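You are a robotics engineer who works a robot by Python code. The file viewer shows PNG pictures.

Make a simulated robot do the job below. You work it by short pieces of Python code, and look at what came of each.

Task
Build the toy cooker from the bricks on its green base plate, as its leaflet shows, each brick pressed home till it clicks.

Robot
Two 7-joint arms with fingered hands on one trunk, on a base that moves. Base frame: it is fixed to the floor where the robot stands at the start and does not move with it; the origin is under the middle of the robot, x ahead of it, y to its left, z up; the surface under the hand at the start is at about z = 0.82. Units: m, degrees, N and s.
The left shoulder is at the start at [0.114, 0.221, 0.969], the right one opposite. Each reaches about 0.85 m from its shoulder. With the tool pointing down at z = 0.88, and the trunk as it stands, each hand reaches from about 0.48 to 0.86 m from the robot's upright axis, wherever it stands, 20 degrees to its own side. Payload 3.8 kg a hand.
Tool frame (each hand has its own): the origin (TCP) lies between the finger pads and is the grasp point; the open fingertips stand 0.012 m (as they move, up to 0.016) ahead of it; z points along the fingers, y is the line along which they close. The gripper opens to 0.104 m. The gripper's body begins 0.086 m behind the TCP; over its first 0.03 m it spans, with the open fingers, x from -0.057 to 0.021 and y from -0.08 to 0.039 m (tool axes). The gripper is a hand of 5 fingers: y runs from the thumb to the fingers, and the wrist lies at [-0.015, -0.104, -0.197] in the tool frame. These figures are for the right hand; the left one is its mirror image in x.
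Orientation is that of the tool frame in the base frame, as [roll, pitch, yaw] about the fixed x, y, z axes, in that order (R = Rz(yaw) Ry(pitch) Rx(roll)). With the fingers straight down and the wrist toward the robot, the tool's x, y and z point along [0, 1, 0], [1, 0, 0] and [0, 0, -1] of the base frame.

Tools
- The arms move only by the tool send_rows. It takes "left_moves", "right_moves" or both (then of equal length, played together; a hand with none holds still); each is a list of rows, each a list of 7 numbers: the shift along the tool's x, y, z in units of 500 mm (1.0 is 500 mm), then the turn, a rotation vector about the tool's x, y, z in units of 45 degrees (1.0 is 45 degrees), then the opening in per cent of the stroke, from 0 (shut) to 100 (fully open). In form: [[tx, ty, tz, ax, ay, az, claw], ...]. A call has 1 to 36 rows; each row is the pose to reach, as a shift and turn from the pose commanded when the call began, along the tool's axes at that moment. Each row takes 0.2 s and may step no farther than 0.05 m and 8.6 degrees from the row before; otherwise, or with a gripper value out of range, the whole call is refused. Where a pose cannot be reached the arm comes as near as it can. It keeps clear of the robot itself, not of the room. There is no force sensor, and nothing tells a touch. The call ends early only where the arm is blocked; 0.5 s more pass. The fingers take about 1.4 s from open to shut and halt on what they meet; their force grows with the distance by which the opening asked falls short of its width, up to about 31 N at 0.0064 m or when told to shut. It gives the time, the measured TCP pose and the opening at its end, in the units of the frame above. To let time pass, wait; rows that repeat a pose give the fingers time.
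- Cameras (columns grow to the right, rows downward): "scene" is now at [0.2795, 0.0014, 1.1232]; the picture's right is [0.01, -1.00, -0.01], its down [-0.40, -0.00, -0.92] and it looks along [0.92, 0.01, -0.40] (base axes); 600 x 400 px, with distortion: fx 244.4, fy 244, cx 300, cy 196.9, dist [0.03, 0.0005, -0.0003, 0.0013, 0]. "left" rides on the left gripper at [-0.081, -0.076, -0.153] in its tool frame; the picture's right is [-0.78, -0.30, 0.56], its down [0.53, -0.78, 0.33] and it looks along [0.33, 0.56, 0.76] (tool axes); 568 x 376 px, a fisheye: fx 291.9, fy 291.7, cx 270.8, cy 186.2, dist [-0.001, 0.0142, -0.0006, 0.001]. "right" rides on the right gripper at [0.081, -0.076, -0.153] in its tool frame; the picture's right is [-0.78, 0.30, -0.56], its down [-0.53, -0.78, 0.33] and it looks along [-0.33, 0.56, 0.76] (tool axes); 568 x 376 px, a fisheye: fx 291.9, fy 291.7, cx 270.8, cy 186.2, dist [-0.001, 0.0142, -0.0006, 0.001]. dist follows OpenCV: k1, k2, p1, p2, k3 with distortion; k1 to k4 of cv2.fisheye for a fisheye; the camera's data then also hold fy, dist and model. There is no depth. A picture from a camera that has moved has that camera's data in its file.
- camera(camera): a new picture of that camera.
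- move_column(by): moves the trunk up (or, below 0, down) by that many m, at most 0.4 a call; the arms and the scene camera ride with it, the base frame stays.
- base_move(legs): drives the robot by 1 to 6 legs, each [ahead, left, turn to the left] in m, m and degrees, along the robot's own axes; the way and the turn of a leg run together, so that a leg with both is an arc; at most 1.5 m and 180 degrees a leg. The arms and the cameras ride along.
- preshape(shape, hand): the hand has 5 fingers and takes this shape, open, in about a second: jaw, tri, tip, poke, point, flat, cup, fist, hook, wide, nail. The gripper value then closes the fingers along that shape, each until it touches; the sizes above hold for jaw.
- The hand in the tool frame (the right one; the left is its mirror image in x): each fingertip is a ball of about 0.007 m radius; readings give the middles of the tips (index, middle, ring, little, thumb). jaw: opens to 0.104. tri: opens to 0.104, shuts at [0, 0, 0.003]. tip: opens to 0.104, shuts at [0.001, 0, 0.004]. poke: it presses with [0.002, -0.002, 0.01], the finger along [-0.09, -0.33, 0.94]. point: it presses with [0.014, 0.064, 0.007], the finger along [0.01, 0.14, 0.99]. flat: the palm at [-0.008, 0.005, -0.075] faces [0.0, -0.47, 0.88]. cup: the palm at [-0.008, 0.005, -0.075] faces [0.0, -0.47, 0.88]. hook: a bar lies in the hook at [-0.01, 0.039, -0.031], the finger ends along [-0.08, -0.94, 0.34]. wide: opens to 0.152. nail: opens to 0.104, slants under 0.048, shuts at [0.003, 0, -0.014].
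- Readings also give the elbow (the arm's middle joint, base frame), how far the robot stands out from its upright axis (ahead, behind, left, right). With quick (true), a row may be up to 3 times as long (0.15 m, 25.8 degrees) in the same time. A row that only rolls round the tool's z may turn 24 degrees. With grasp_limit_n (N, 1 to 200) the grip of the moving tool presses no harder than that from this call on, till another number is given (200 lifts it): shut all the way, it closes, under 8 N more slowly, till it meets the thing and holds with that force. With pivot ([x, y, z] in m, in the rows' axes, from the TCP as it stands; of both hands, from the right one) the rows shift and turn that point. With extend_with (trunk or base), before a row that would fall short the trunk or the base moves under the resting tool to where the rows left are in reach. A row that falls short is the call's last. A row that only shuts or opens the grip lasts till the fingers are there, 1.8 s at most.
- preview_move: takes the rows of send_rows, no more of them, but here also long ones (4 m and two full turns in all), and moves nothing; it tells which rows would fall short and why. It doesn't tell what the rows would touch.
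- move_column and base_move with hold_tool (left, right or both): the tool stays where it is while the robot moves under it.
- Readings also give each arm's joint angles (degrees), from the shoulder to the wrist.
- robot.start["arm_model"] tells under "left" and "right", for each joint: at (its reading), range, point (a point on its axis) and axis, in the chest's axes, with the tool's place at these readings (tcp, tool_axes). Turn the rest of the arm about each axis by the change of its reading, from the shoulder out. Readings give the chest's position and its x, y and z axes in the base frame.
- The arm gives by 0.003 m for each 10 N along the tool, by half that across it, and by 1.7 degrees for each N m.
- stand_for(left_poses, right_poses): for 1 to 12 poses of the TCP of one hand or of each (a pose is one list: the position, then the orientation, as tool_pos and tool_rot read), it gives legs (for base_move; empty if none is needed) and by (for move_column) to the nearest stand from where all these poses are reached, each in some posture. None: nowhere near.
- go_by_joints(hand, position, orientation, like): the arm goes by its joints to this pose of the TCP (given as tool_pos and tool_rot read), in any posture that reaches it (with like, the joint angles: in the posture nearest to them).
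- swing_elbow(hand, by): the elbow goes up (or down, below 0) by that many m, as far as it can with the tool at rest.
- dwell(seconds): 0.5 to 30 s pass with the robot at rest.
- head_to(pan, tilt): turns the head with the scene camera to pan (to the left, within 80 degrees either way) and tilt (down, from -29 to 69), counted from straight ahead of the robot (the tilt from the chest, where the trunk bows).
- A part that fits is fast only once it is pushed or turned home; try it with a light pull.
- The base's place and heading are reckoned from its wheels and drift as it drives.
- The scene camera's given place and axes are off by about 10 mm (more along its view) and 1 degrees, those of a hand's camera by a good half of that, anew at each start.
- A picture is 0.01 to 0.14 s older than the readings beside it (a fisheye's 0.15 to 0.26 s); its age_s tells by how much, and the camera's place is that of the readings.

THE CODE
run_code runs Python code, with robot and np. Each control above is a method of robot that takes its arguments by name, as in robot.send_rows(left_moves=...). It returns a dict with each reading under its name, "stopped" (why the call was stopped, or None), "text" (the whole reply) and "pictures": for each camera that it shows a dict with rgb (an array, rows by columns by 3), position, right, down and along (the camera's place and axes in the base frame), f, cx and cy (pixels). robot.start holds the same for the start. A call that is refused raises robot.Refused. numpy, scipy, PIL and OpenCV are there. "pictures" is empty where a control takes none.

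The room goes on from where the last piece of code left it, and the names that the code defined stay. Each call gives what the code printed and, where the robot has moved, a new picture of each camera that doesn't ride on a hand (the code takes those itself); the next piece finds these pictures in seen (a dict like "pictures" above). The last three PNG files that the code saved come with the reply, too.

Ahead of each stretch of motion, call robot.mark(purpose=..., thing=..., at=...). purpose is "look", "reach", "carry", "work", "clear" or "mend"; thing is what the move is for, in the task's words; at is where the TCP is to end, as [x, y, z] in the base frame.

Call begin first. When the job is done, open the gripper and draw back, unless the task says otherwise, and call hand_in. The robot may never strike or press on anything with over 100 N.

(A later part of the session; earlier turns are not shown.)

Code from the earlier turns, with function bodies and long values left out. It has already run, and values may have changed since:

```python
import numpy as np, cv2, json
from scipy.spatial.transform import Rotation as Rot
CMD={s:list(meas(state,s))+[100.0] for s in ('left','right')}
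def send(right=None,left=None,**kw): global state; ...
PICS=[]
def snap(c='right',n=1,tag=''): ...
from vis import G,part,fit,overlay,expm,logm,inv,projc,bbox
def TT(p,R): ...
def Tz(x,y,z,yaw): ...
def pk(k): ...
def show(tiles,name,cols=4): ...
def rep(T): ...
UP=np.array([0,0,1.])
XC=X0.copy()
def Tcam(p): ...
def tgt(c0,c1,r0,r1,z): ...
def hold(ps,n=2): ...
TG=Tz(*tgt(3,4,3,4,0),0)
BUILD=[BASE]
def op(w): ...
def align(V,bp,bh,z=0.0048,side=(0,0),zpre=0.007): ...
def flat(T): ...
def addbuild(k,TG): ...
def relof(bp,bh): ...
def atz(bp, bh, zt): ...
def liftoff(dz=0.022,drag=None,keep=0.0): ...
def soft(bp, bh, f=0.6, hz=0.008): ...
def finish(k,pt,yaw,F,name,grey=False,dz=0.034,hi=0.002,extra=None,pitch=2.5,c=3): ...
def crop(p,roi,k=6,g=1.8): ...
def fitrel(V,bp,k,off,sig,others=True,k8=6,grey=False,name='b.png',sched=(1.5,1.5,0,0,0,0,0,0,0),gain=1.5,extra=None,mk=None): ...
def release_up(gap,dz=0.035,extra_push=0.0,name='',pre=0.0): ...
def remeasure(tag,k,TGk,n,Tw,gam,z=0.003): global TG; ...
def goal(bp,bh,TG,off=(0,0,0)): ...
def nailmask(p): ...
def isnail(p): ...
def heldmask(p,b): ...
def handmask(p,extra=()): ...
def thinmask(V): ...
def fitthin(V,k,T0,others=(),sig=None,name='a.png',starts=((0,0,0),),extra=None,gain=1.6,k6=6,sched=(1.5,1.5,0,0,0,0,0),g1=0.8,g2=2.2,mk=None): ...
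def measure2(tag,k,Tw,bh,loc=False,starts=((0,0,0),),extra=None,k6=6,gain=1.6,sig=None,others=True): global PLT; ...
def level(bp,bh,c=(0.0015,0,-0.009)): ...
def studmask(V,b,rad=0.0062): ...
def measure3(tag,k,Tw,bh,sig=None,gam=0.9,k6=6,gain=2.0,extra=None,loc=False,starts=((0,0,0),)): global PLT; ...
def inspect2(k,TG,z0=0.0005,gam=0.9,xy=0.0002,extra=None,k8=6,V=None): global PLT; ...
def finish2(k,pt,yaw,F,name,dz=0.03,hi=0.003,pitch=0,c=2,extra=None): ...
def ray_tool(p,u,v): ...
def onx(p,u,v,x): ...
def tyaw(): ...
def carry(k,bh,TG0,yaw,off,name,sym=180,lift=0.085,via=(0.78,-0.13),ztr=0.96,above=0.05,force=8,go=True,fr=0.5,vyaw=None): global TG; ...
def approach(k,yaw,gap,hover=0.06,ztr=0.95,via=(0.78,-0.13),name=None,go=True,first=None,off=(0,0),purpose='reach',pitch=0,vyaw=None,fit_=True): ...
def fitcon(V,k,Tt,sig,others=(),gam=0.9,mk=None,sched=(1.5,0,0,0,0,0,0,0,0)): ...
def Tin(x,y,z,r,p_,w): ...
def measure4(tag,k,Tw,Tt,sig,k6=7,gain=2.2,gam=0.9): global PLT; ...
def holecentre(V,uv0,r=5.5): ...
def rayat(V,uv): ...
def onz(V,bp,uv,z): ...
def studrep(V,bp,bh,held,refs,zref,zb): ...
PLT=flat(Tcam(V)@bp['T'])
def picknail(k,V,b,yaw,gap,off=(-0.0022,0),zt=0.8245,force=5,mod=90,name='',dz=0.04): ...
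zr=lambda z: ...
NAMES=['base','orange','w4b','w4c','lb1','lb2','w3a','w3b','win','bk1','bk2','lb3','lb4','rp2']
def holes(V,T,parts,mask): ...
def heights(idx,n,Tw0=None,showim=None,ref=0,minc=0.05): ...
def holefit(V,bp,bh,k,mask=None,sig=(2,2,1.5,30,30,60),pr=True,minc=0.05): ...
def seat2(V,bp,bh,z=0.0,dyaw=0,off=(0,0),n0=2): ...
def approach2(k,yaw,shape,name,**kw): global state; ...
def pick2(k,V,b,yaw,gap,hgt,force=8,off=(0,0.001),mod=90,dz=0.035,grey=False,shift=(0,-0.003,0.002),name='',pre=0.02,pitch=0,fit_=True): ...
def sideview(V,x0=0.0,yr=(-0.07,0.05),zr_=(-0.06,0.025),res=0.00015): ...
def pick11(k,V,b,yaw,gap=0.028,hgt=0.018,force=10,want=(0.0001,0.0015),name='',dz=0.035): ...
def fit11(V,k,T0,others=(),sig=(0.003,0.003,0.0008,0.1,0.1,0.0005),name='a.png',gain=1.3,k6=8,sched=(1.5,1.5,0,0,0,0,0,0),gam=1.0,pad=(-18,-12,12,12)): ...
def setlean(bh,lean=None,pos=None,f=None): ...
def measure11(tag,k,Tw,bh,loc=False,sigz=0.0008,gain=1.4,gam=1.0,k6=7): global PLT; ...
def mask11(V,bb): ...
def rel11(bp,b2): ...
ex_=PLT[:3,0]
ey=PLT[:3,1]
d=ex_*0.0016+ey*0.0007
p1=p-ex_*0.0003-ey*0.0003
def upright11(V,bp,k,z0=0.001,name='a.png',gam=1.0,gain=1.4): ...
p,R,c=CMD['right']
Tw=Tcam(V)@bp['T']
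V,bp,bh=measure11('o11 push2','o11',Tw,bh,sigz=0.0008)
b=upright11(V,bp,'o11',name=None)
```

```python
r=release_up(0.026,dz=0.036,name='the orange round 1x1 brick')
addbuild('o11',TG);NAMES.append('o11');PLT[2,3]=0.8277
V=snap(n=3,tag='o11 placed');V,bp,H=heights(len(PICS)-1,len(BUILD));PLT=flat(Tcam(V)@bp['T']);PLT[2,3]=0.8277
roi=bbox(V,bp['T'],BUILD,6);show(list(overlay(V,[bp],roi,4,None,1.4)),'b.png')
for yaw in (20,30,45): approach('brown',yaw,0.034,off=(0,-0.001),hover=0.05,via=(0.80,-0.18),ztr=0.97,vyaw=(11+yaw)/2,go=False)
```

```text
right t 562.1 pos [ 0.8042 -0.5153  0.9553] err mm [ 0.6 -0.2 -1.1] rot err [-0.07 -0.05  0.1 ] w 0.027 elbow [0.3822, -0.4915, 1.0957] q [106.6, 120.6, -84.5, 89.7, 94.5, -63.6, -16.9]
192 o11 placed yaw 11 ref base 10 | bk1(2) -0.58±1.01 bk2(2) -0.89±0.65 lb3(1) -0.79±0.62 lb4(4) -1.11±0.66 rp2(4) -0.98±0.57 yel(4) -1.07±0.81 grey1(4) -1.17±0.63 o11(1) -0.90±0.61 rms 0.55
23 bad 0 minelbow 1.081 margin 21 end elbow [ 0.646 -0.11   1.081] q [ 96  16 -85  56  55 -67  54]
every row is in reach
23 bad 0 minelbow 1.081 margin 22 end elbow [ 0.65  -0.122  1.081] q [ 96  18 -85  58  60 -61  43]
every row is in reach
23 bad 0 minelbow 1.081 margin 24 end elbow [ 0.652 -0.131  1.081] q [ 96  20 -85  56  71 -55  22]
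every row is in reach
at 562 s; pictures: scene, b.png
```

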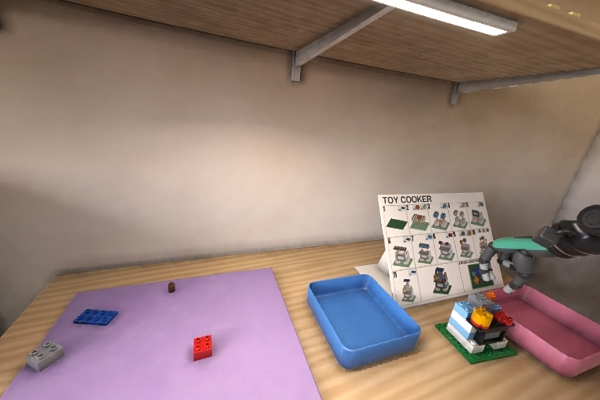

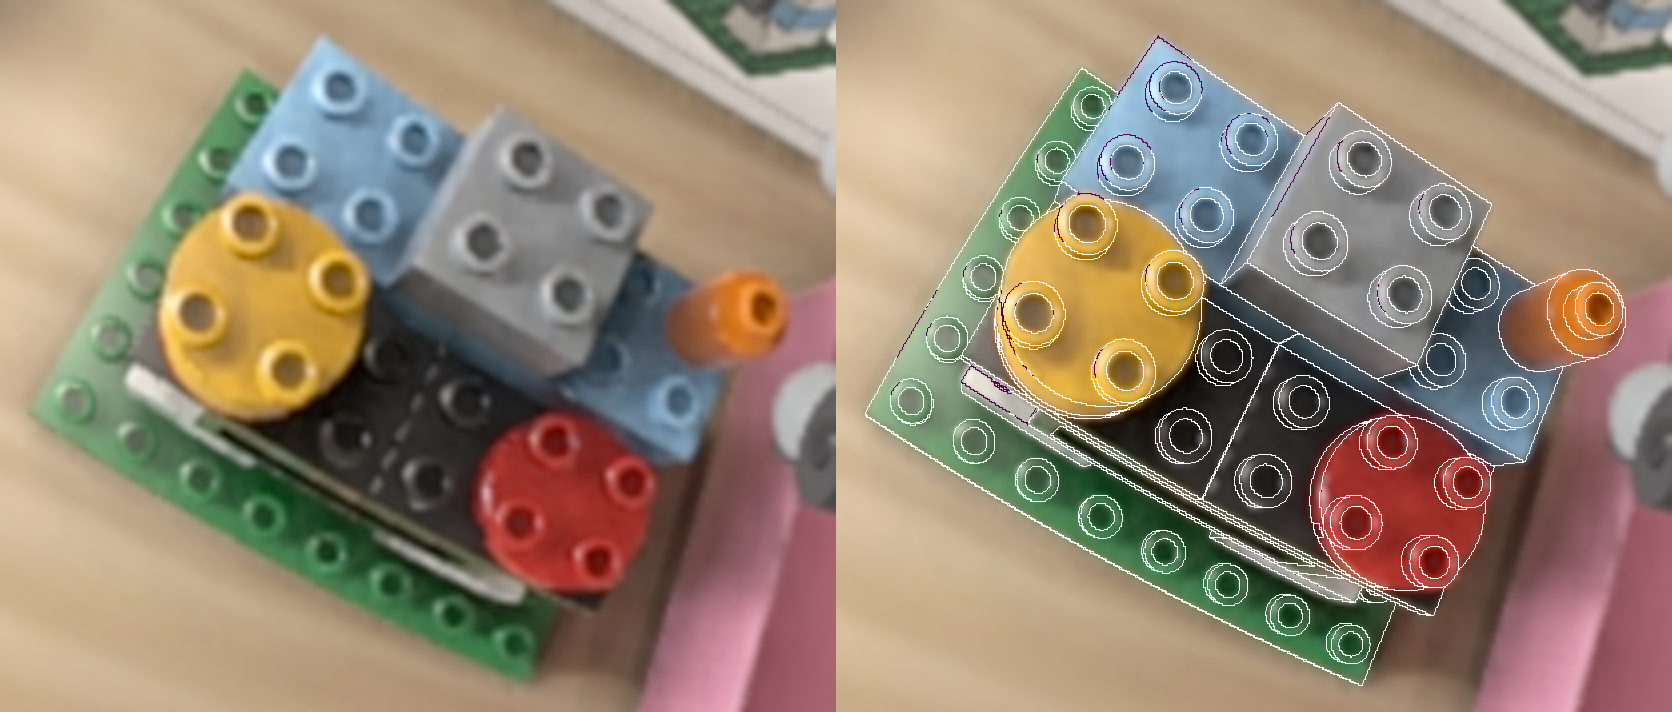

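```python
V,b=approach('brown',20,0.034,name='the brown round 1x1 brick',off=(0,-0.001),hover=0.05,via=(0.80,-0.18),ztr=0.97,vyaw=15)
print(V['tips'][[0,1,4]])
```

```text
23 bad 0 minelbow 1.080 margin 21 end elbow [ 0.646 -0.11   1.08 ] q [ 96  16 -85  56  55 -67  54]
every row is in reach
right t 567.3 pos [0.8902 0.2332 0.8828] err mm [0.1 0.  0.3] rot err [-0.22  0.03 -0.3 ] w 0.0341 elbow [0.6487, -0.109, 1.0821] q [97.0, 16.0, -85.7, 56.8, 55.6, -66.8, 54.2]
brown world [892.5 232.2 826.9] [-0.14  0.09  7.02] tool [-0.8  2.4 56.8] [-179.9    -0.06  102.88] cost 0.102 step 0.04
[[ 0.0082  0.0239  0.0041]
 [-0.0086  0.0239  0.0051]
 [ 0.0001 -0.0252  0.0038]]
at 567 s; pictures: scene, a.png
```

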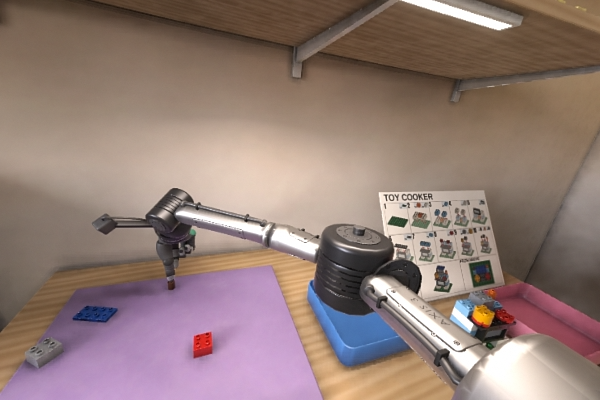

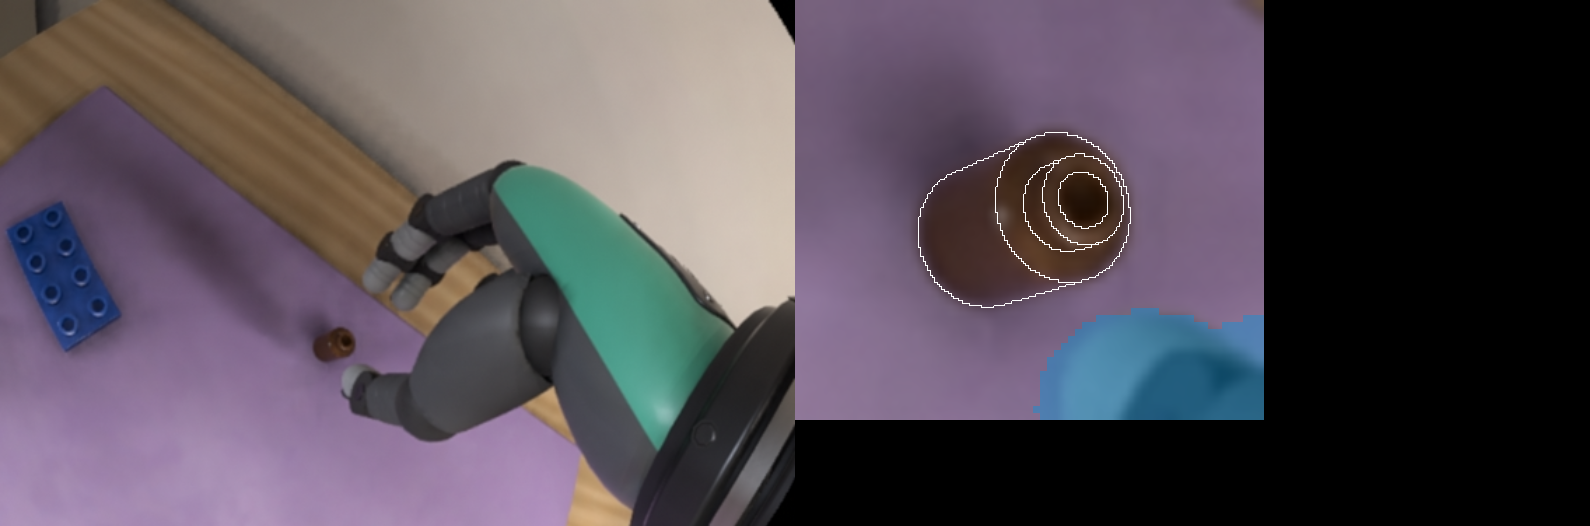

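```python
Vl,bh=pick11('brown',V,b,20,hgt=0.0185,name='the brown round 1x1 brick')
if Vl is not None:
    T0=setlean(bh,lean=(-0.01,0.01),pos=[0.0018,0.001,0.0165])['T'];bh=fit11(Vl,'brown',T0,sig=(0.003,0.003,0.0002,0.1,0.1,0.0005),gain=1.8)
    for yaw in (-19,):carry('brown',setlean(bh,f=0.6),Tz(*tgt(1,1,4,4,12),0),yaw,off=(0,0,0.012),name='',sym=1,via=(0.80,-0.20),lift=0.06,ztr=0.965,above=0.012,force=10,go=False)
```

```text
grasp at [0.8877 0.2342 0.851 ]
right t 568.9 pos [0.8892 0.2346 0.8524] err mm [1.5 0.4 1.4] rot err [-0.22  0.03 -0.3 ] w 0.029 elbow [0.6438, -0.1092, 1.0661] q [94.0, 15.4, -86.4, 56.1, 53.4, -64.4, 55.7]
off centre mm [-0.3 -0.1] [-0.7  1.9 19.5] [-179.92    0.18  102.88] [[0.009, 0.0205, 0.0036], [-0.0092, 0.0204, 0.0038], [0.0004, -0.0212, 0.0028]]
right t 571.0 pos [0.8891 0.2346 0.8524] err mm [1.4 0.4 1.4] rot err [-0.22  0.03 -0.3 ] w 0.0114 elbow [0.6438, -0.1092, 1.0661] q [94.0, 15.4, -86.4, 56.1, 53.4, -64.4, 55.7]
[[0.0083, 0.0112, 0.0041], [-0.009, 0.0121, 0.0028], [-0.0002, -0.011, 0.0014]]
right t 572.6 pos [0.8889 0.2334 0.8874] err mm [ 1.2 -0.8  1.4] rot err [-0.22  0.03 -0.3 ] w 0.0113 elbow [0.6476, -0.1112, 1.0806] q [96.5, 15.9, -84.3, 57.1, 54.6, -67.7, 54.0]
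[[0.0083, 0.0112, 0.0041], [-0.0091, 0.011, 0.0039], [-0.0002, -0.011, 0.0014]]
held brown bottom [-0.2  1.2 16.5] axis lean deg [1.1 1.8] at grip [0.1 1.7 2.6] cost 0.206 sd [ 0.24  0.16  0.2   9.33 11.59  0.5 ]
22 bad 0 minelbow 1.087 margin 18 end elbow [ 0.359 -0.491  1.107] q [100 125 -85 116  68 -63  42]
every row is in reach
at 573 s; pictures: scene, c.png, a.png
```

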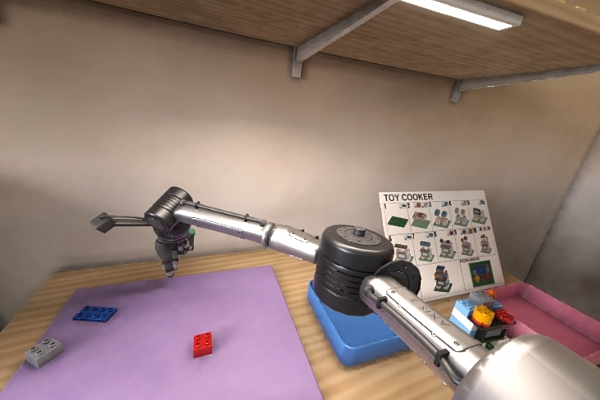

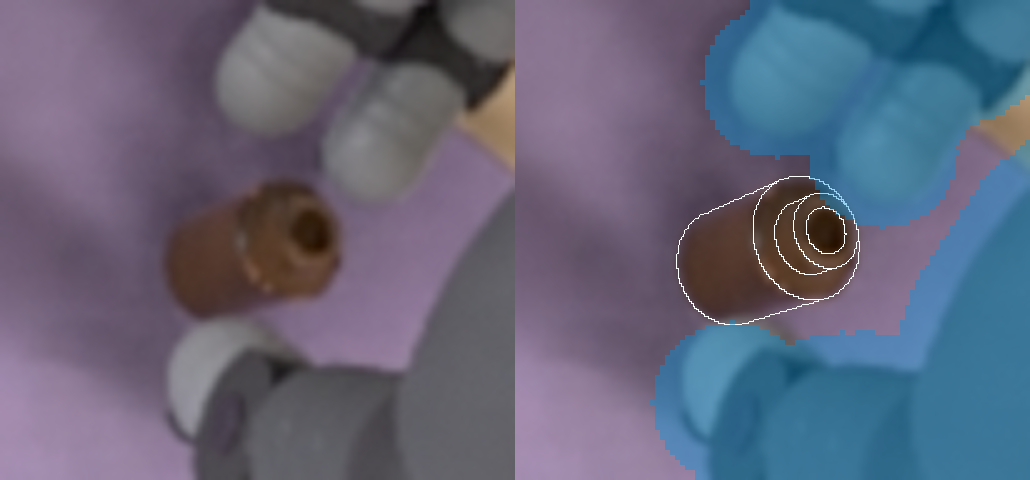

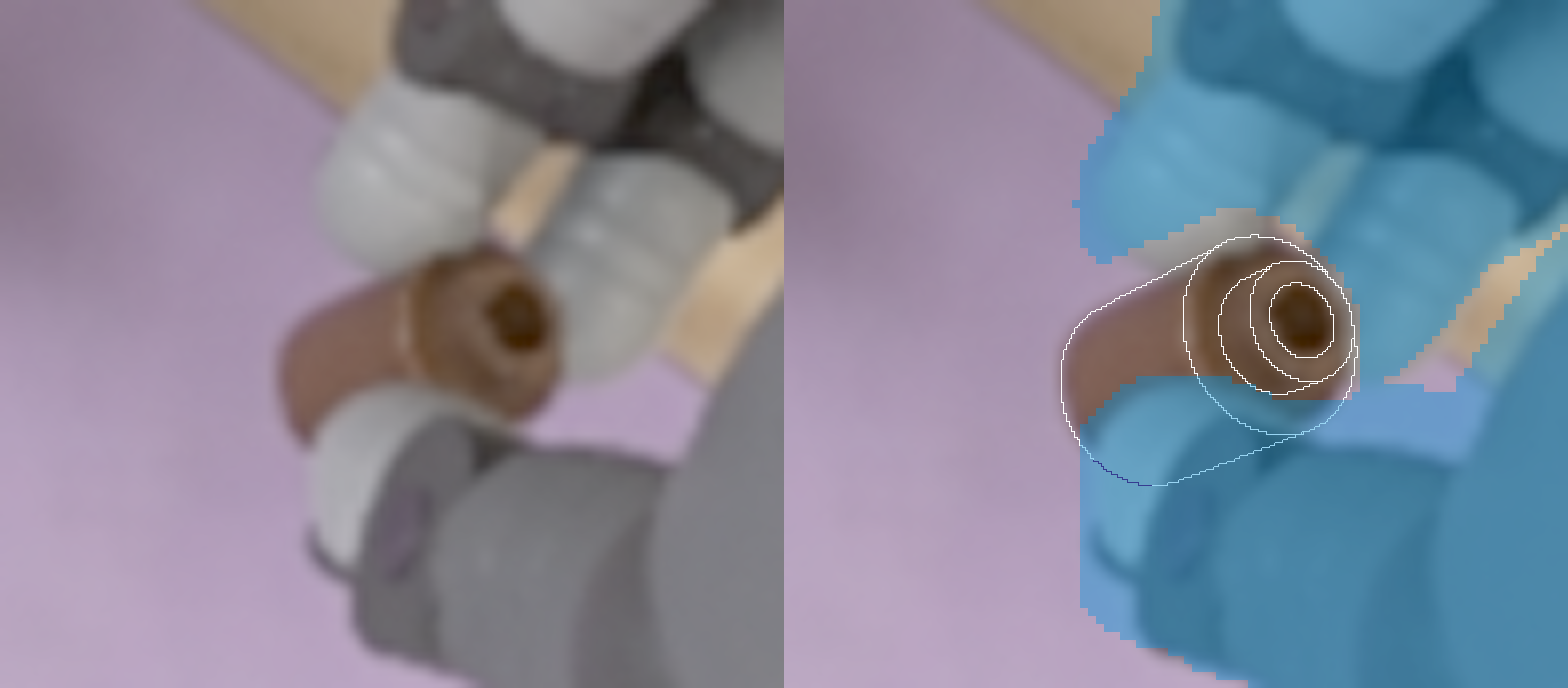

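```python
bh=setlean(bh,f=0.6,pos=[-0.0003,0.0014,0.0168])
r=carry('brown',bh,Tz(*tgt(1,1,4,4,12),0),-19,off=(0,0,0.011),name='the brown round 1x1 brick',sym=1,via=(0.80,-0.20),lift=0.06,ztr=0.965,above=0.012,force=10)
V,bp,bh=measure11('brown over','brown',PLT,bh,loc=True,sigz=0.0002,gain=1.7);rel11(bp,bh)
```

```text
22 bad 0 minelbow 1.087 margin 18 end elbow [ 0.359 -0.491  1.107] q [100 125 -85 116  68 -63  42]
every row is in reach
right t 577.1 pos [ 0.7866 -0.4328  0.9317] err mm [ 0.3 -0.  -0.6] rot err [-0.32  0.08  0.1 ] w 0.0104 elbow [0.3601, -0.4939, 1.1014] q [103.0, 124.5, -87.3, 115.7, 66.8, -64.4, 41.8]
build world [ 770.8 -477.   827.9] [ -0.05   0.19 -79.38] cost 0.318 sd [0.06 0.06 0.17 0.67 0.79 1.03] step [ 0.    0.   -0.01  0.02  0.01 -0.03]
held brown bottom [-1.2  1.2 16.8] axis lean deg [1.2 0.7] at grip [-0.9  1.4  2.8] cost 0.397 sd [ 0.35  0.27  0.2  14.73 17.81  0.5 ]
REL bottom [ 1.2 -2.1 10.7] lean [-1.1  0.2] per mm higher [-0.64 -0.21] [[0.0088, 0.0114, 0.0037], [-0.0091, 0.011, 0.0039], [-0.0002, -0.011, 0.0014]]
REL bottom [ 1.2 -2.1 10.7] lean [-1.1  0.2] top [ 0.7 -2. ] per mm higher [-0.64 -0.21]
at 577 s; pictures: scene, b.png
```

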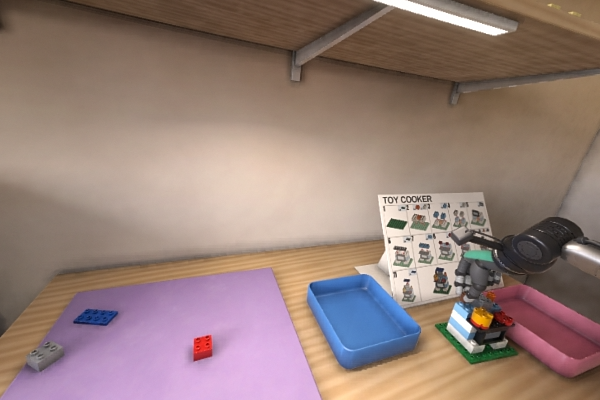

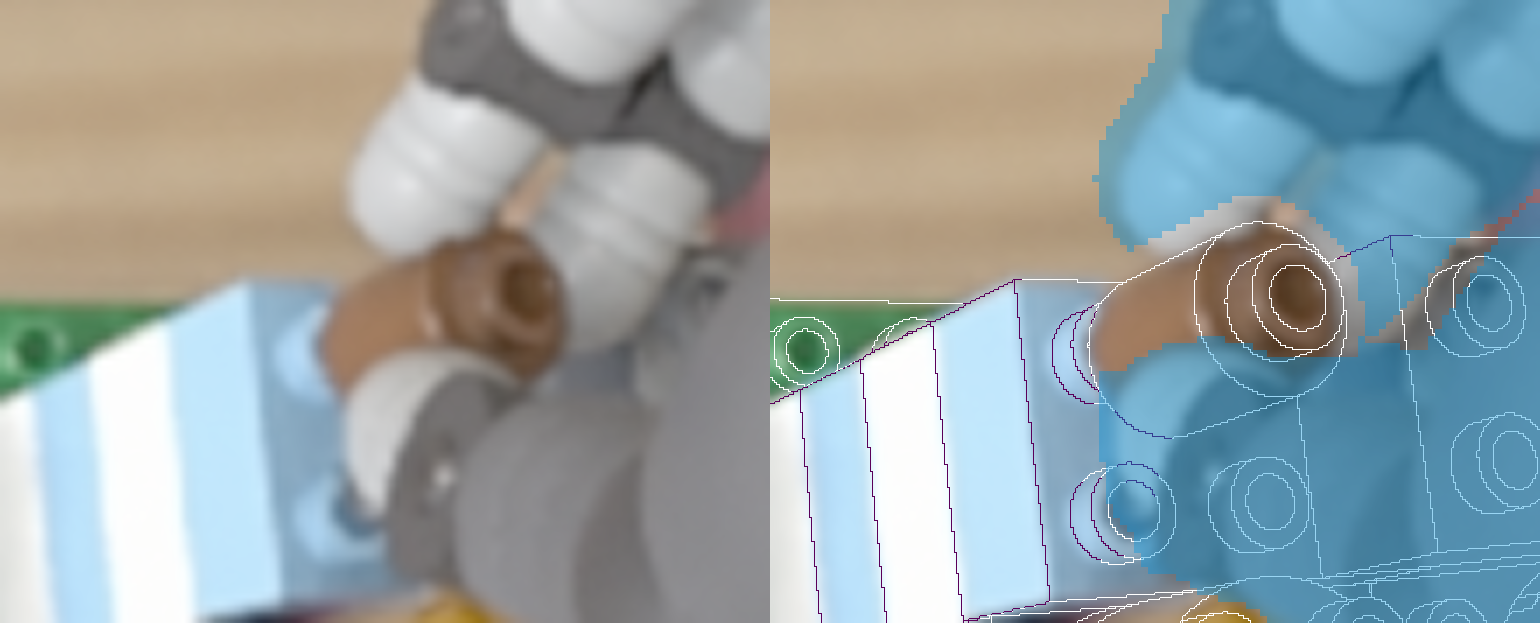

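```python
def hole11(V,bb,k='brown'):
    H=holes(V,bb['T'],pk(k),np.zeros((376,568),bool));X,uv=H[0][1],H[0][2]
    o,d=ray_tool(V,uv[0],uv[1]);zt=(XC@bb['T']@np.r_[X,1])[2];P_=o+d*(zt-o[2])/d[2];Pm=(XC@bb['T']@np.r_[X,1])[:3]
    print('hole in tool',np.round(P_*1000,2),'model',np.round(Pm*1000,2),'uv',np.round(uv,2),'contrast %.2f'%H[0][3]);return P_
Vd=[p for p in PICS if p['tag']=='brown down'][0]
bd=dict(T=inv(XC)@TT([0.0006,0.0005,0.0168],Rot.from_euler('xyz',[180,0,100],degrees=True).as_matrix()),parts=pk('brown'))
bd1=fit11(Vd,'brown',bd['T'],sig=(0.003,0.003,0.0002,0.1,0.1,0.0005),name=None);hole11(Vd,bd1)
for gam in (1.0,2.2):
    print('gam',gam)
    bd1=fit11(Vd,'brown',bd['T'],sig=(0.003,0.003,0.0002,0.1,0.1,0.0005),name=None,gam=gam)
    b1=fit11(Vl,'brown',bh['T'],sig=(0.003,0.003,0.0002,0.1,0.1,0.0005),name=None,gam=gam);hole11(Vl,b1)
    b2=fit11(V,'brown',bh['T'],[bp],sig=(0.003,0.003,0.0002,0.1,0.1,0.0005),name='a.png',gam=gam,gain=1.5);hole11(V,b2);rel11(bp,b2)
roi=bbox(V,bp['T'],BUILD,6);show(list(overlay(V,[bp],roi,4,None,1.1)),'b.png')
```

```text
held brown bottom [-0.1  0.7 16.9] axis lean deg [ 2.2 -1.5] at grip [0.5 0.3 2.9] cost 0.153 sd [ 0.36  0.32  0.2  16.27 16.86  0.5 ]
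hole in tool [ 0.45  0.47 -6.5 ] model [ 0.82  0.08 -6.5 ] uv [276.03 232.93] contrast 0.98
gam 1.0
held brown bottom [-0.1  0.7 16.9] axis lean deg [ 2.2 -1.5] at grip [0.5 0.3 2.9] cost 0.153 sd [ 0.36  0.32  0.2  16.27 16.86  0.5 ]
held brown bottom [-0.3  1.5 16.9] axis lean deg [1.1 1.4] at grip [-0.1  1.8  2.9] cost 0.207 sd [ 0.23  0.17  0.2   9.69 10.93  0.5 ]
hole in tool [ 0.07  2.33 -6.46] model [ 0.12  2.01 -6.46] uv [277.62 230.45] contrast 1.13
held brown bottom [-1.2  1.2 16.9] axis lean deg [1.2 1. ] at grip [-0.9  1.4  2.9] cost 0.391 sd [ 0.36  0.28  0.2  14.79 17.66  0.5 ]
hole in tool [-0.18  2.22 -6.52] model [-0.68  1.57 -6.52] uv [278.   230.87] contrast 0.60
REL bottom [ 1.2 -2.1 10.7] lean [-1.   0.5] top [ 0.8 -1.9] per mm higher [-0.64 -0.21]
gam 2.2
held brown bottom [ 0.2  0.6 16.8] axis lean deg [ 1.5 -1.3] at grip [0.6 0.3 2.8] cost 0.026 sd [ 0.62  0.53  0.2  27.44 30.03  0.5 ]
held brown bottom [-0.1  1.4 16.9] axis lean deg [0.7 1.5] at grip [0.1 1.7 2.9] cost 0.062 sd [ 0.23  0.17  0.2  11.72 14.34  0.5 ]
hole in tool [ 0.11  2.29 -6.53] model [ 0.18  1.99 -6.53] uv [277.59 230.4 ] contrast 1.13
held brown bottom [-0.9  1.3 16.8] axis lean deg [0.3 0.7] at grip [-0.8  1.5  2.8] cost 0.256 sd [ 0.28  0.25  0.2  14.3  16.84  0.5 ]
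hole in tool [-0.16  2.2  -6.56] model [-0.76  1.58 -6.56] uv [277.95 230.91] contrast 0.60
REL bottom [ 1.  -1.9 10.7] lean [-0.3 -0.3] top [ 0.9 -2. ] per mm higher [-0.64 -0.21]
at 577 s; pictures: a.png, b.png
```

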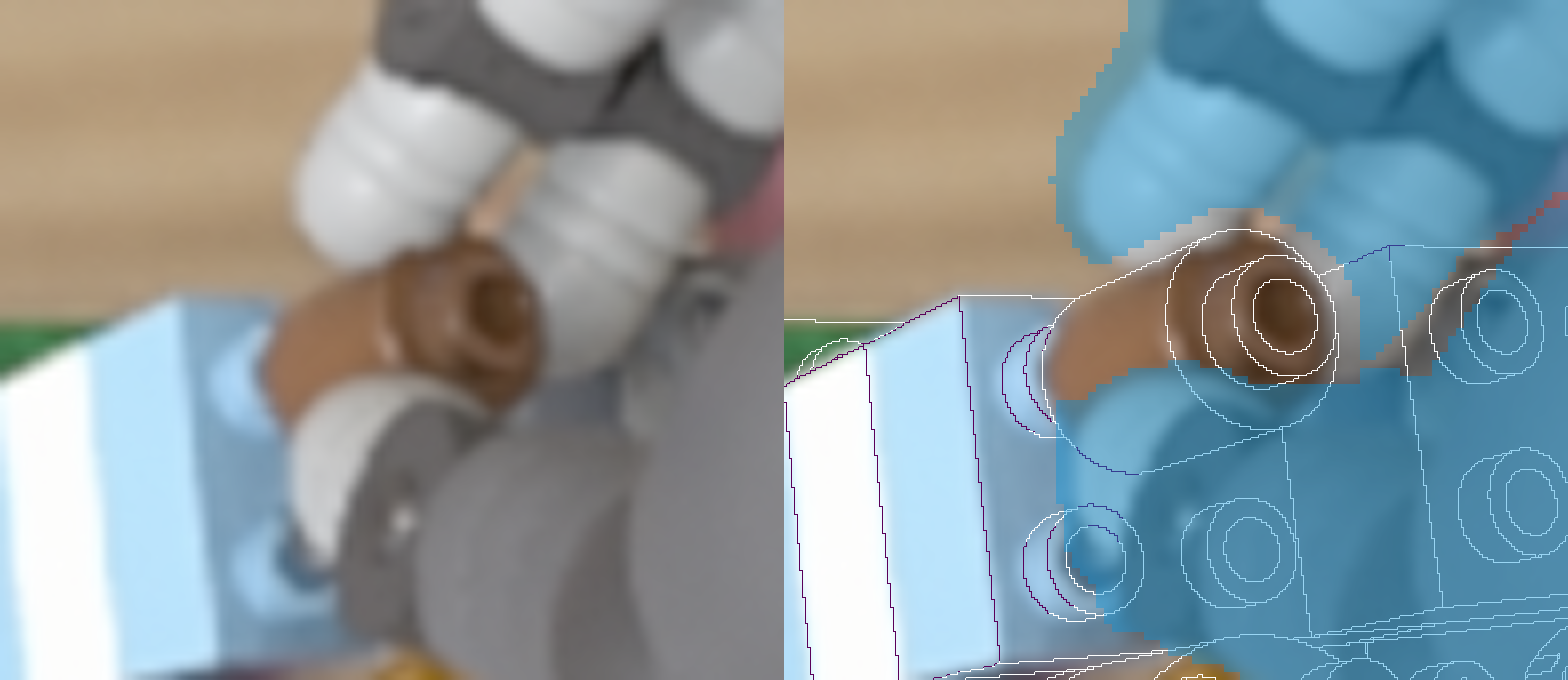

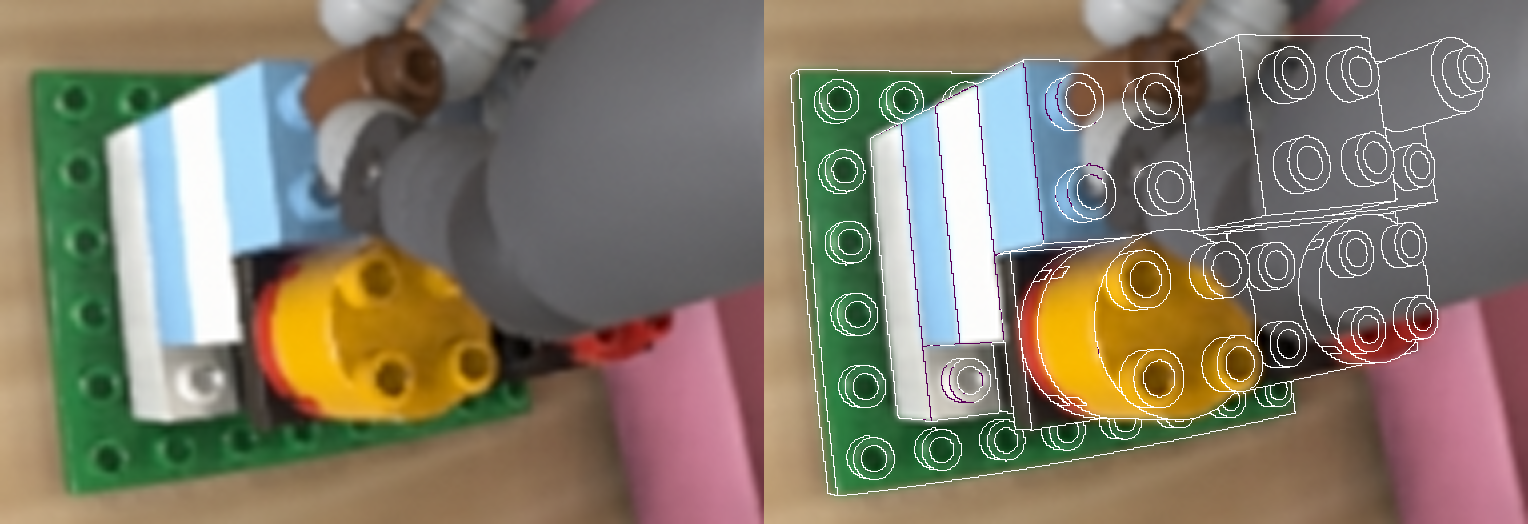

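```python
BT=np.array([0.0,0.0,0])
bm=setlean(bh,lean=(-0.2,2.0),pos=[-0.00035,0.0011,0.0168]);rel11(bp,bm);h0=np.array([-0.00018,0.00222])
Tw=align(V,bp,bm,z=0.0058,zpre=0.008)
V,bp,bh=measure11('brown near','brown',Tw,bm,sigz=0.0002,gain=1.5);rel11(bp,bh);h=hole11(V,bm)
def track11(bm,h,h0): return dict(bm,T=inv(XC)@TT(np.r_[h[:2]-h0,0],np.eye(3))@XC@bm['T'])
bt=track11(bm,h,h0);rel11(bp,bt)
```

```text
REL bottom [ 0.4 -1.8 10.7] lean [0.7 0.6] top [ 0.7 -1.5] per mm higher [-0.64 -0.21]
right t 578.2 pos [ 0.7881 -0.4323  0.9269] err mm [ 0.3 -0.5 -0.4] rot err [0.29 0.19 0.16] w 0.0104 elbow [0.3601, -0.4939, 1.1014] q [102.8, 124.7, -88.4, 116.1, 65.5, -62.9, 42.9]
build world [ 771.  -476.8  825.9] [ -0.06   0.33 -79.31] cost 0.314 sd [0.07 0.06 0.16 0.67 0.83 1.09] step [ 0.   -0.   -0.01 -0.02 -0.   -0.04]
held brown bottom [-1.3  1.5 16.8] axis lean deg [ 1.8 -0.3] at grip [-0.9  1.4  2.8] cost 0.385 sd [ 0.22  0.21  0.2  12.28 12.65  0.5 ]
REL bottom [0.5 0.7 5.6] lean [-2.4 -1.2] per mm higher [-0.65 -0.22] [[0.0088, 0.0114, 0.0037], [-0.0091, 0.011, 0.0039], [-0.0002, -0.011, 0.0014]]
REL bottom [0.5 0.7 5.6] lean [-2.4 -1.2] top [-0.5  0.2] per mm higher [-0.65 -0.22]
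hole in tool [-0.07  2.38 -6.59] model [-0.43  1.92 -6.59] uv [277.81 230.57] contrast 0.57
REL bottom [-0.6  1.   5.6] lean [ 0.4 -0.1] top [-0.4  1. ] per mm higher [-0.65 -0.23]
at 578 s; pictures: scene, b.png
```

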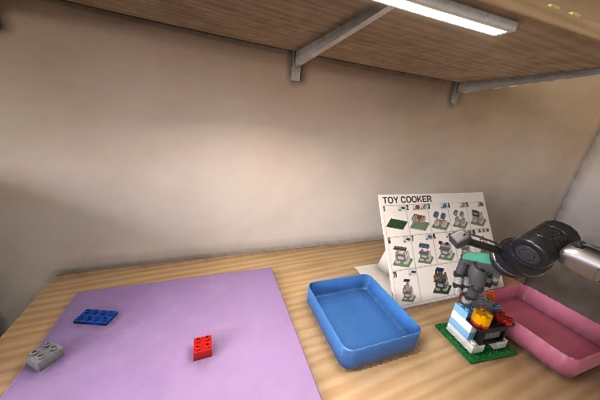

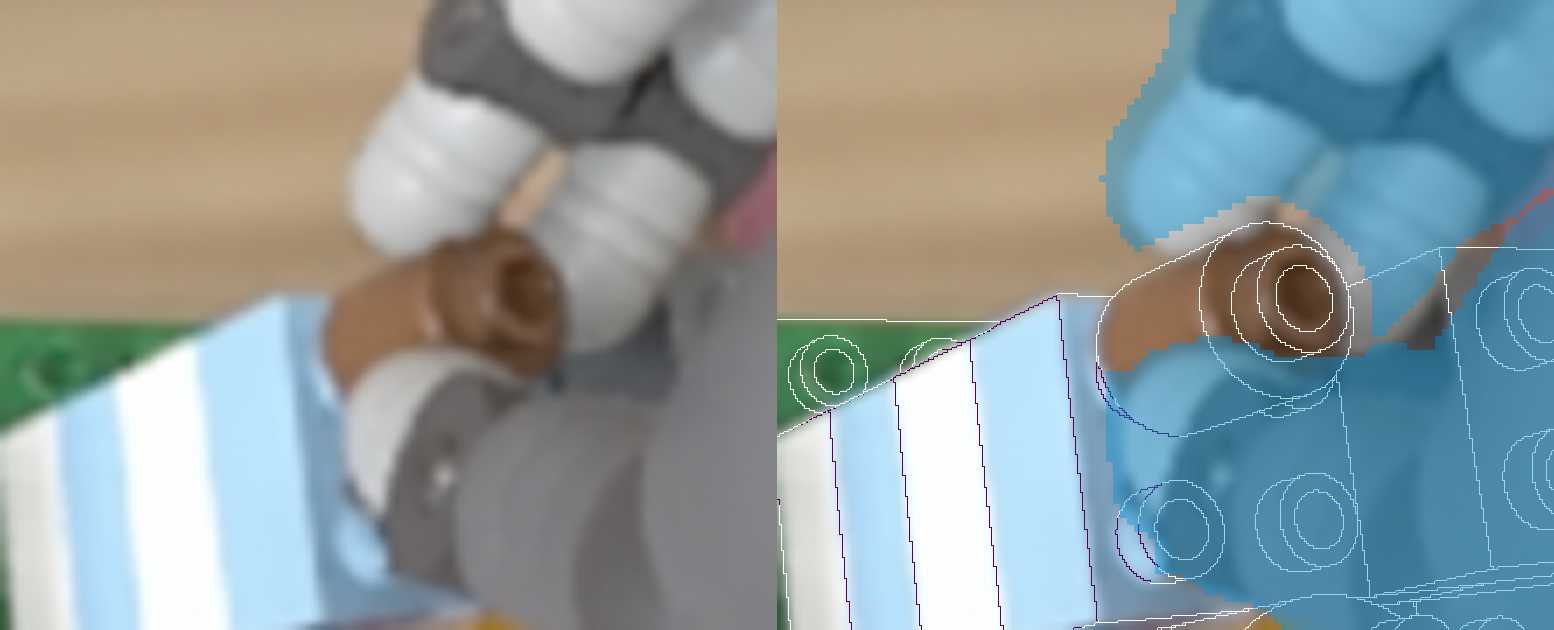

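```python
p,R,c=CMD['right'];ex_=PLT[:3,0];ey=PLT[:3,1];Tw=Tcam(V)@bp['T']
p1=p+ex_*0.00015-ey*0.00085
robot.mark(purpose='work',thing='set the brown round 1x1 brick on its stud',at=[float(x) for x in p1-UP*0.0056])
send(hold([(p1-UP*z,R,c) for z in (0,0.0005,0.0015,0.0028,0.004)]))
V,bp,bh=measure11('brown seat','brown',Tw,bt,sigz=0.0002,gain=1.5);rel11(bp,bh);h=hole11(V,bm);rel11(bp,track11(bm,h,h0))
```

```text
right t 579.7 pos [ 0.7869 -0.4318  0.9249] err mm [-0.1  0.3  1.6] rot err [0.26 0.1  0.16] w 0.0105 elbow [0.3579, -0.4892, 1.1029] q [102.6, 125.0, -88.7, 116.4, 65.3, -62.4, 43.1]
build world [ 771.4 -478.   828.3] [ -0.     0.24 -79.27] cost 0.326 sd [0.07 0.06 0.16 0.66 0.82 1.09] step [-0.01 -0.    0.01 -0.    0.01  0.04]
held brown bottom [-1.6  1.4 16.8] axis lean deg [2.4 0.6] at grip [-1.   1.5  2.8] cost 0.355 sd [ 0.35  0.22  0.2  12.47 16.96  0.5 ]
REL bottom [ 0.5 -0.2  2.6] lean [-2.6 -0.2] per mm higher [-0.65 -0.22] [[0.0088, 0.0114, 0.0037], [-0.0091, 0.011, 0.0039], [-0.0002, -0.011, 0.0014]]
REL bottom [ 0.5 -0.2  2.6] lean [-2.6 -0.2] top [-0.5 -0.3] per mm higher [-0.65 -0.22]
hole in tool [-0.15  2.19 -6.59] model [-0.43  1.92 -6.59] uv [277.91 230.77] contrast 0.60
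REL bottom [-0.7  0.1  2.6] lean [ 0.4 -0.2] top [-0.6  0. ] per mm higher [-0.65 -0.22]
at 580 s; pictures: scene, b.png
```

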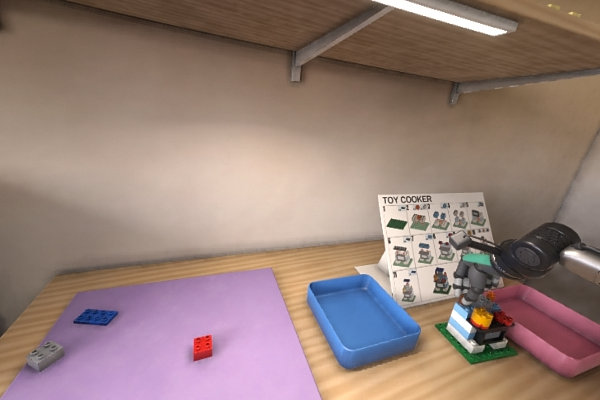

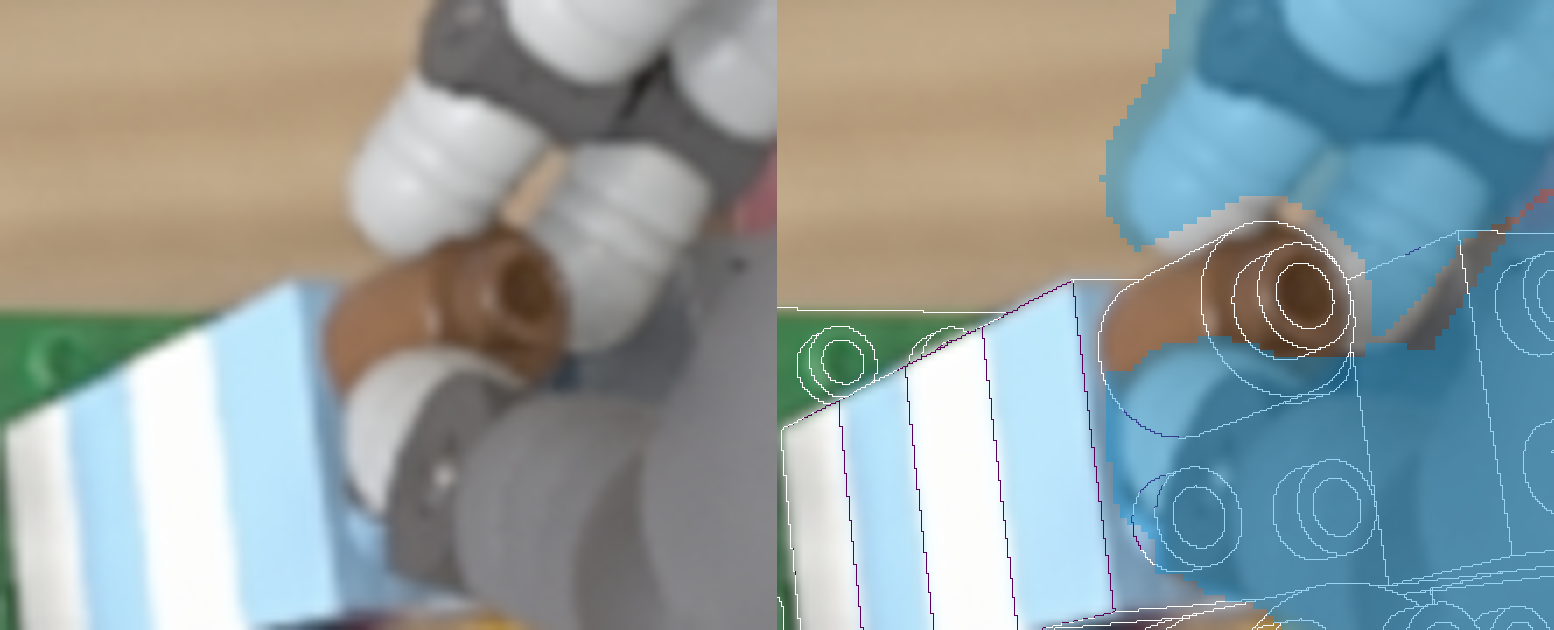

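```python
p,R,c=CMD['right'];Tw=Tcam(V)@bp['T']
robot.mark(purpose='work',thing='press the brown round 1x1 brick home',at=[float(x) for x in p-UP*0.002])
send(hold([(p-UP*z,R,c) for z in (0.0015,0.003,0.0045,0.006,0.008)]),grasp_limit_n=15)
V,bp,bh=measure11('brown push','brown',Tw,bt,sigz=0.0004,gain=1.5);rel11(bp,bh);h=hole11(V,bm);rel11(bp,track11(bm,h,h0))
b=upright11(V,bp,'brown');o=holefit(V,bp,b,'brown',free=True,sig=(0.05,0.05,3,1,1,1))
```

```text
right t 581.2 pos [ 0.7874 -0.4313  0.921 ] err mm [0.4 0.8 5.7] rot err [-0.12 -0.41  0.16] w 0.0107 elbow [0.3579, -0.4892, 1.1029] q [102.3, 125.1, -89.5, 116.5, 64.3, -61.2, 43.8]
build world [ 770.9 -476.9  827.5] [ -0.09   0.28 -79.25] cost 0.324 sd [0.07 0.06 0.16 0.68 0.82 1.07] step [ 0.    0.   -0.01  0.02  0.02 -0.01]
held brown bottom [-0.9  1.  16.9] axis lean deg [-1.7  4.5] at grip [-1.3  2.1  2.9] cost 0.335 sd [ 0.39  0.28  0.39 14.51 16.36  0.5 ]
REL bottom [-0.  -0.5 -1.7] lean [2.6 0.8] per mm higher [-0.66 -0.23] [[0.009, 0.0107, 0.0028], [-0.0091, 0.011, 0.0039], [-0.0002, -0.011, 0.0014]]
REL bottom [-0.  -0.5 -1.7] lean [2.6 0.8] top [ 1.  -0.1] per mm higher [-0.66 -0.23]
hole in tool [-0.94  2.86 -6.59] model [-0.43  1.92 -6.59] uv [279.01 230.37] contrast 0.66
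REL bottom [ 0.5  0.  -1.6] lean [ 0.1 -0.6] top [ 0.6 -0.2] per mm higher [-0.66 -0.23]
upright: cost 0.395 REL bottom [ 0.1 -0.  -0.6] lean [-0.1 -0.7] top [ 0.  -0.3] per mm higher [-0.66 -0.23]
HOLES n 11 1 REL [ 1.   0.  -1.3] [0.73 0.25 0.29] per mm higher [-0.76 -0.28] res [0.09 0.49]
at 581 s; pictures: scene, b.png, a.png
```

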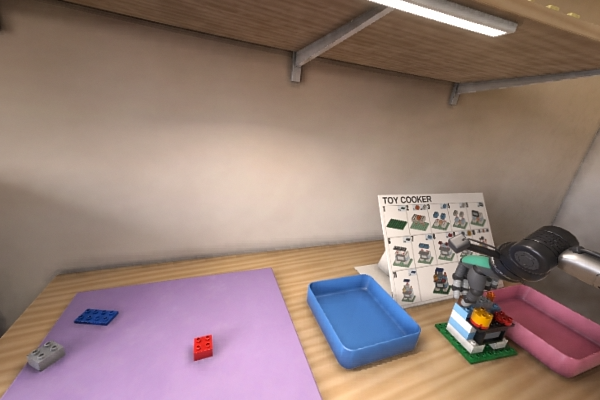

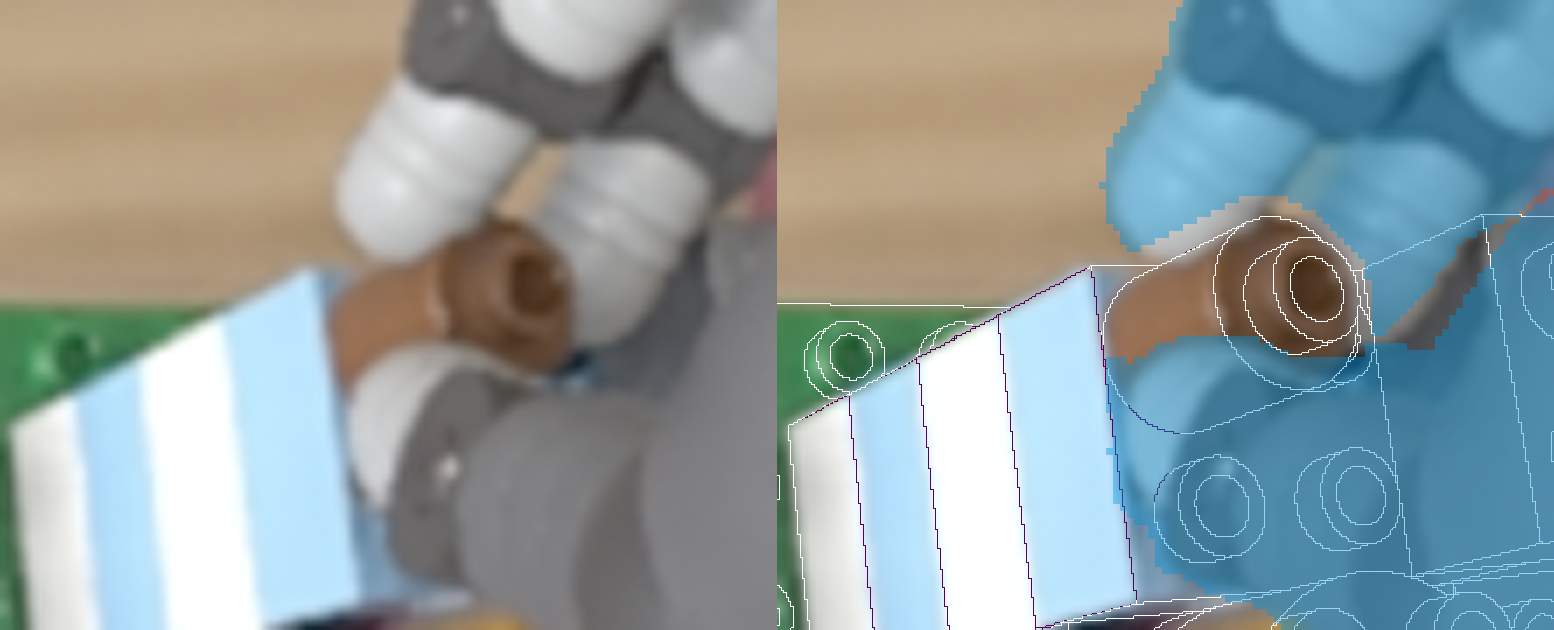

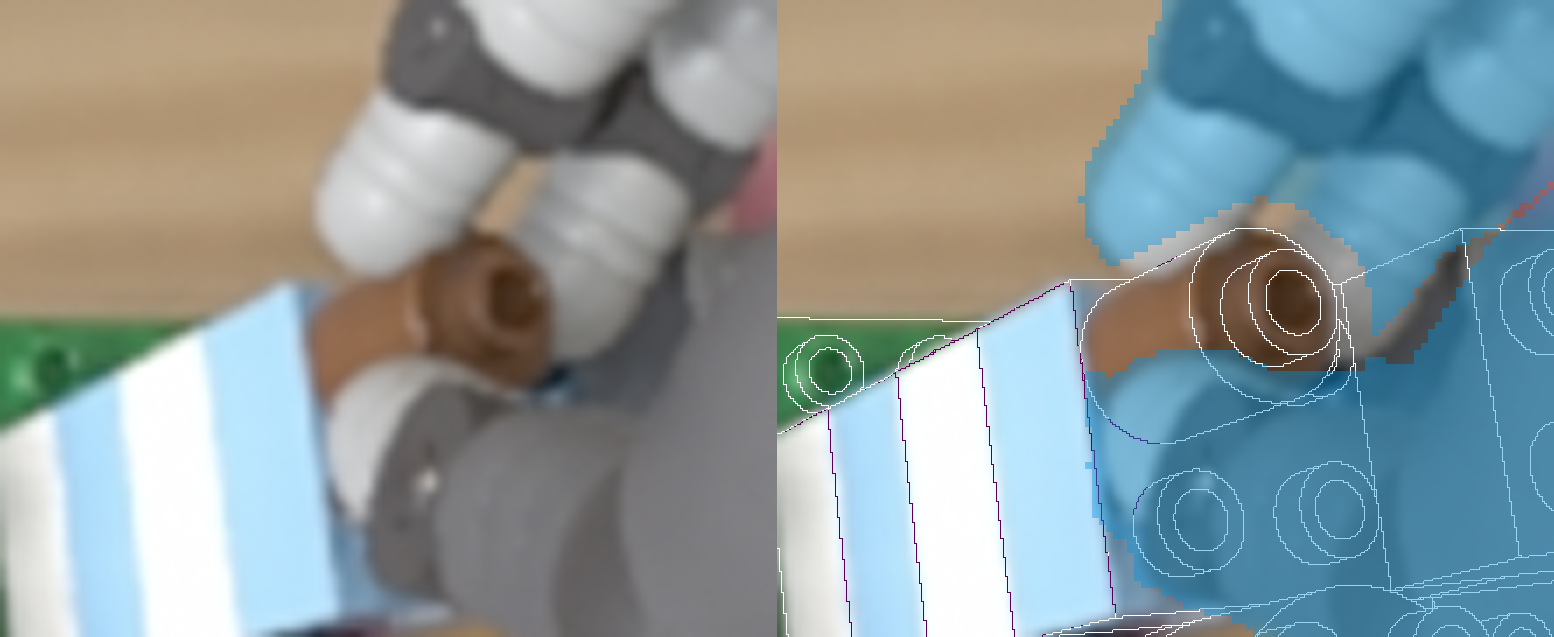

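```python
r=release_up(0.0205,dz=0.036,name='the brown round 1x1 brick')
addbuild('brown',TG);NAMES.append('brown');PLT[2,3]=0.8277
V=snap(n=3,tag='brown placed');V,bp,H=heights(len(PICS)-1,len(BUILD));PLT=flat(Tcam(V)@bp['T']);PLT[2,3]=0.8277
roi=bbox(V,bp['T'],BUILD,6);show(list(overlay(V,[bp],roi,4,None,1.2)),'b.png');print(rep(PLT))
for yaw in (-26.3,63.7): approach('grey2',yaw,0.046,off=(0,0.001),hover=0.055,via=(0.77,-0.12),ztr=0.965,vyaw=(-19+yaw)/2,go=False)
```

```text
right t 584.5 pos [ 0.7871 -0.4324  0.9569] err mm [ 0.1 -0.3  0.2] rot err [0.13 0.03 0.06] w 0.0193 elbow [0.3588, -0.4884, 1.1024] q [102.1, 124.7, -81.8, 115.9, 69.4, -67.2, 40.7]
200 brown placed yaw -19 ref base 8 | w4c(1) -1.75±0.57 lb4(1) -1.17±0.73 yel(3) -1.12±0.72 grey1(1) -1.27±0.67 brown(1) -0.95±0.78 rms 0.20
[ 772.3 -475.9  827.7] [  0.     0.   -79.25]
24 bad 5 minelbow 1.101 margin 1 end elbow [0.535 0.043 1.101] q [ 96 -22 -83  31  44 -97 105]
right hand would fall short: row 20, 21, 22, 23, 24 (row 20: joint 2 at its end (1 is at the shoulder); short by 0.023 m and 0.0 degrees; no clear posture reaches the last pose from here; it does with the base 0.1 m ahead and 0.0 to the left; it does with the tool turned by [28.0, 10.0, 0.0] degrees about the base axes; with extend_with the robot looks for a place from which the rows are in reach)
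24 bad 0 minelbow 1.078 margin 13 end elbow [ 0.624 -0.058  1.078] q [ 96   5 -85  62  69 -57  24]
every row is in reach
at 584 s; pictures: scene, b.png
```

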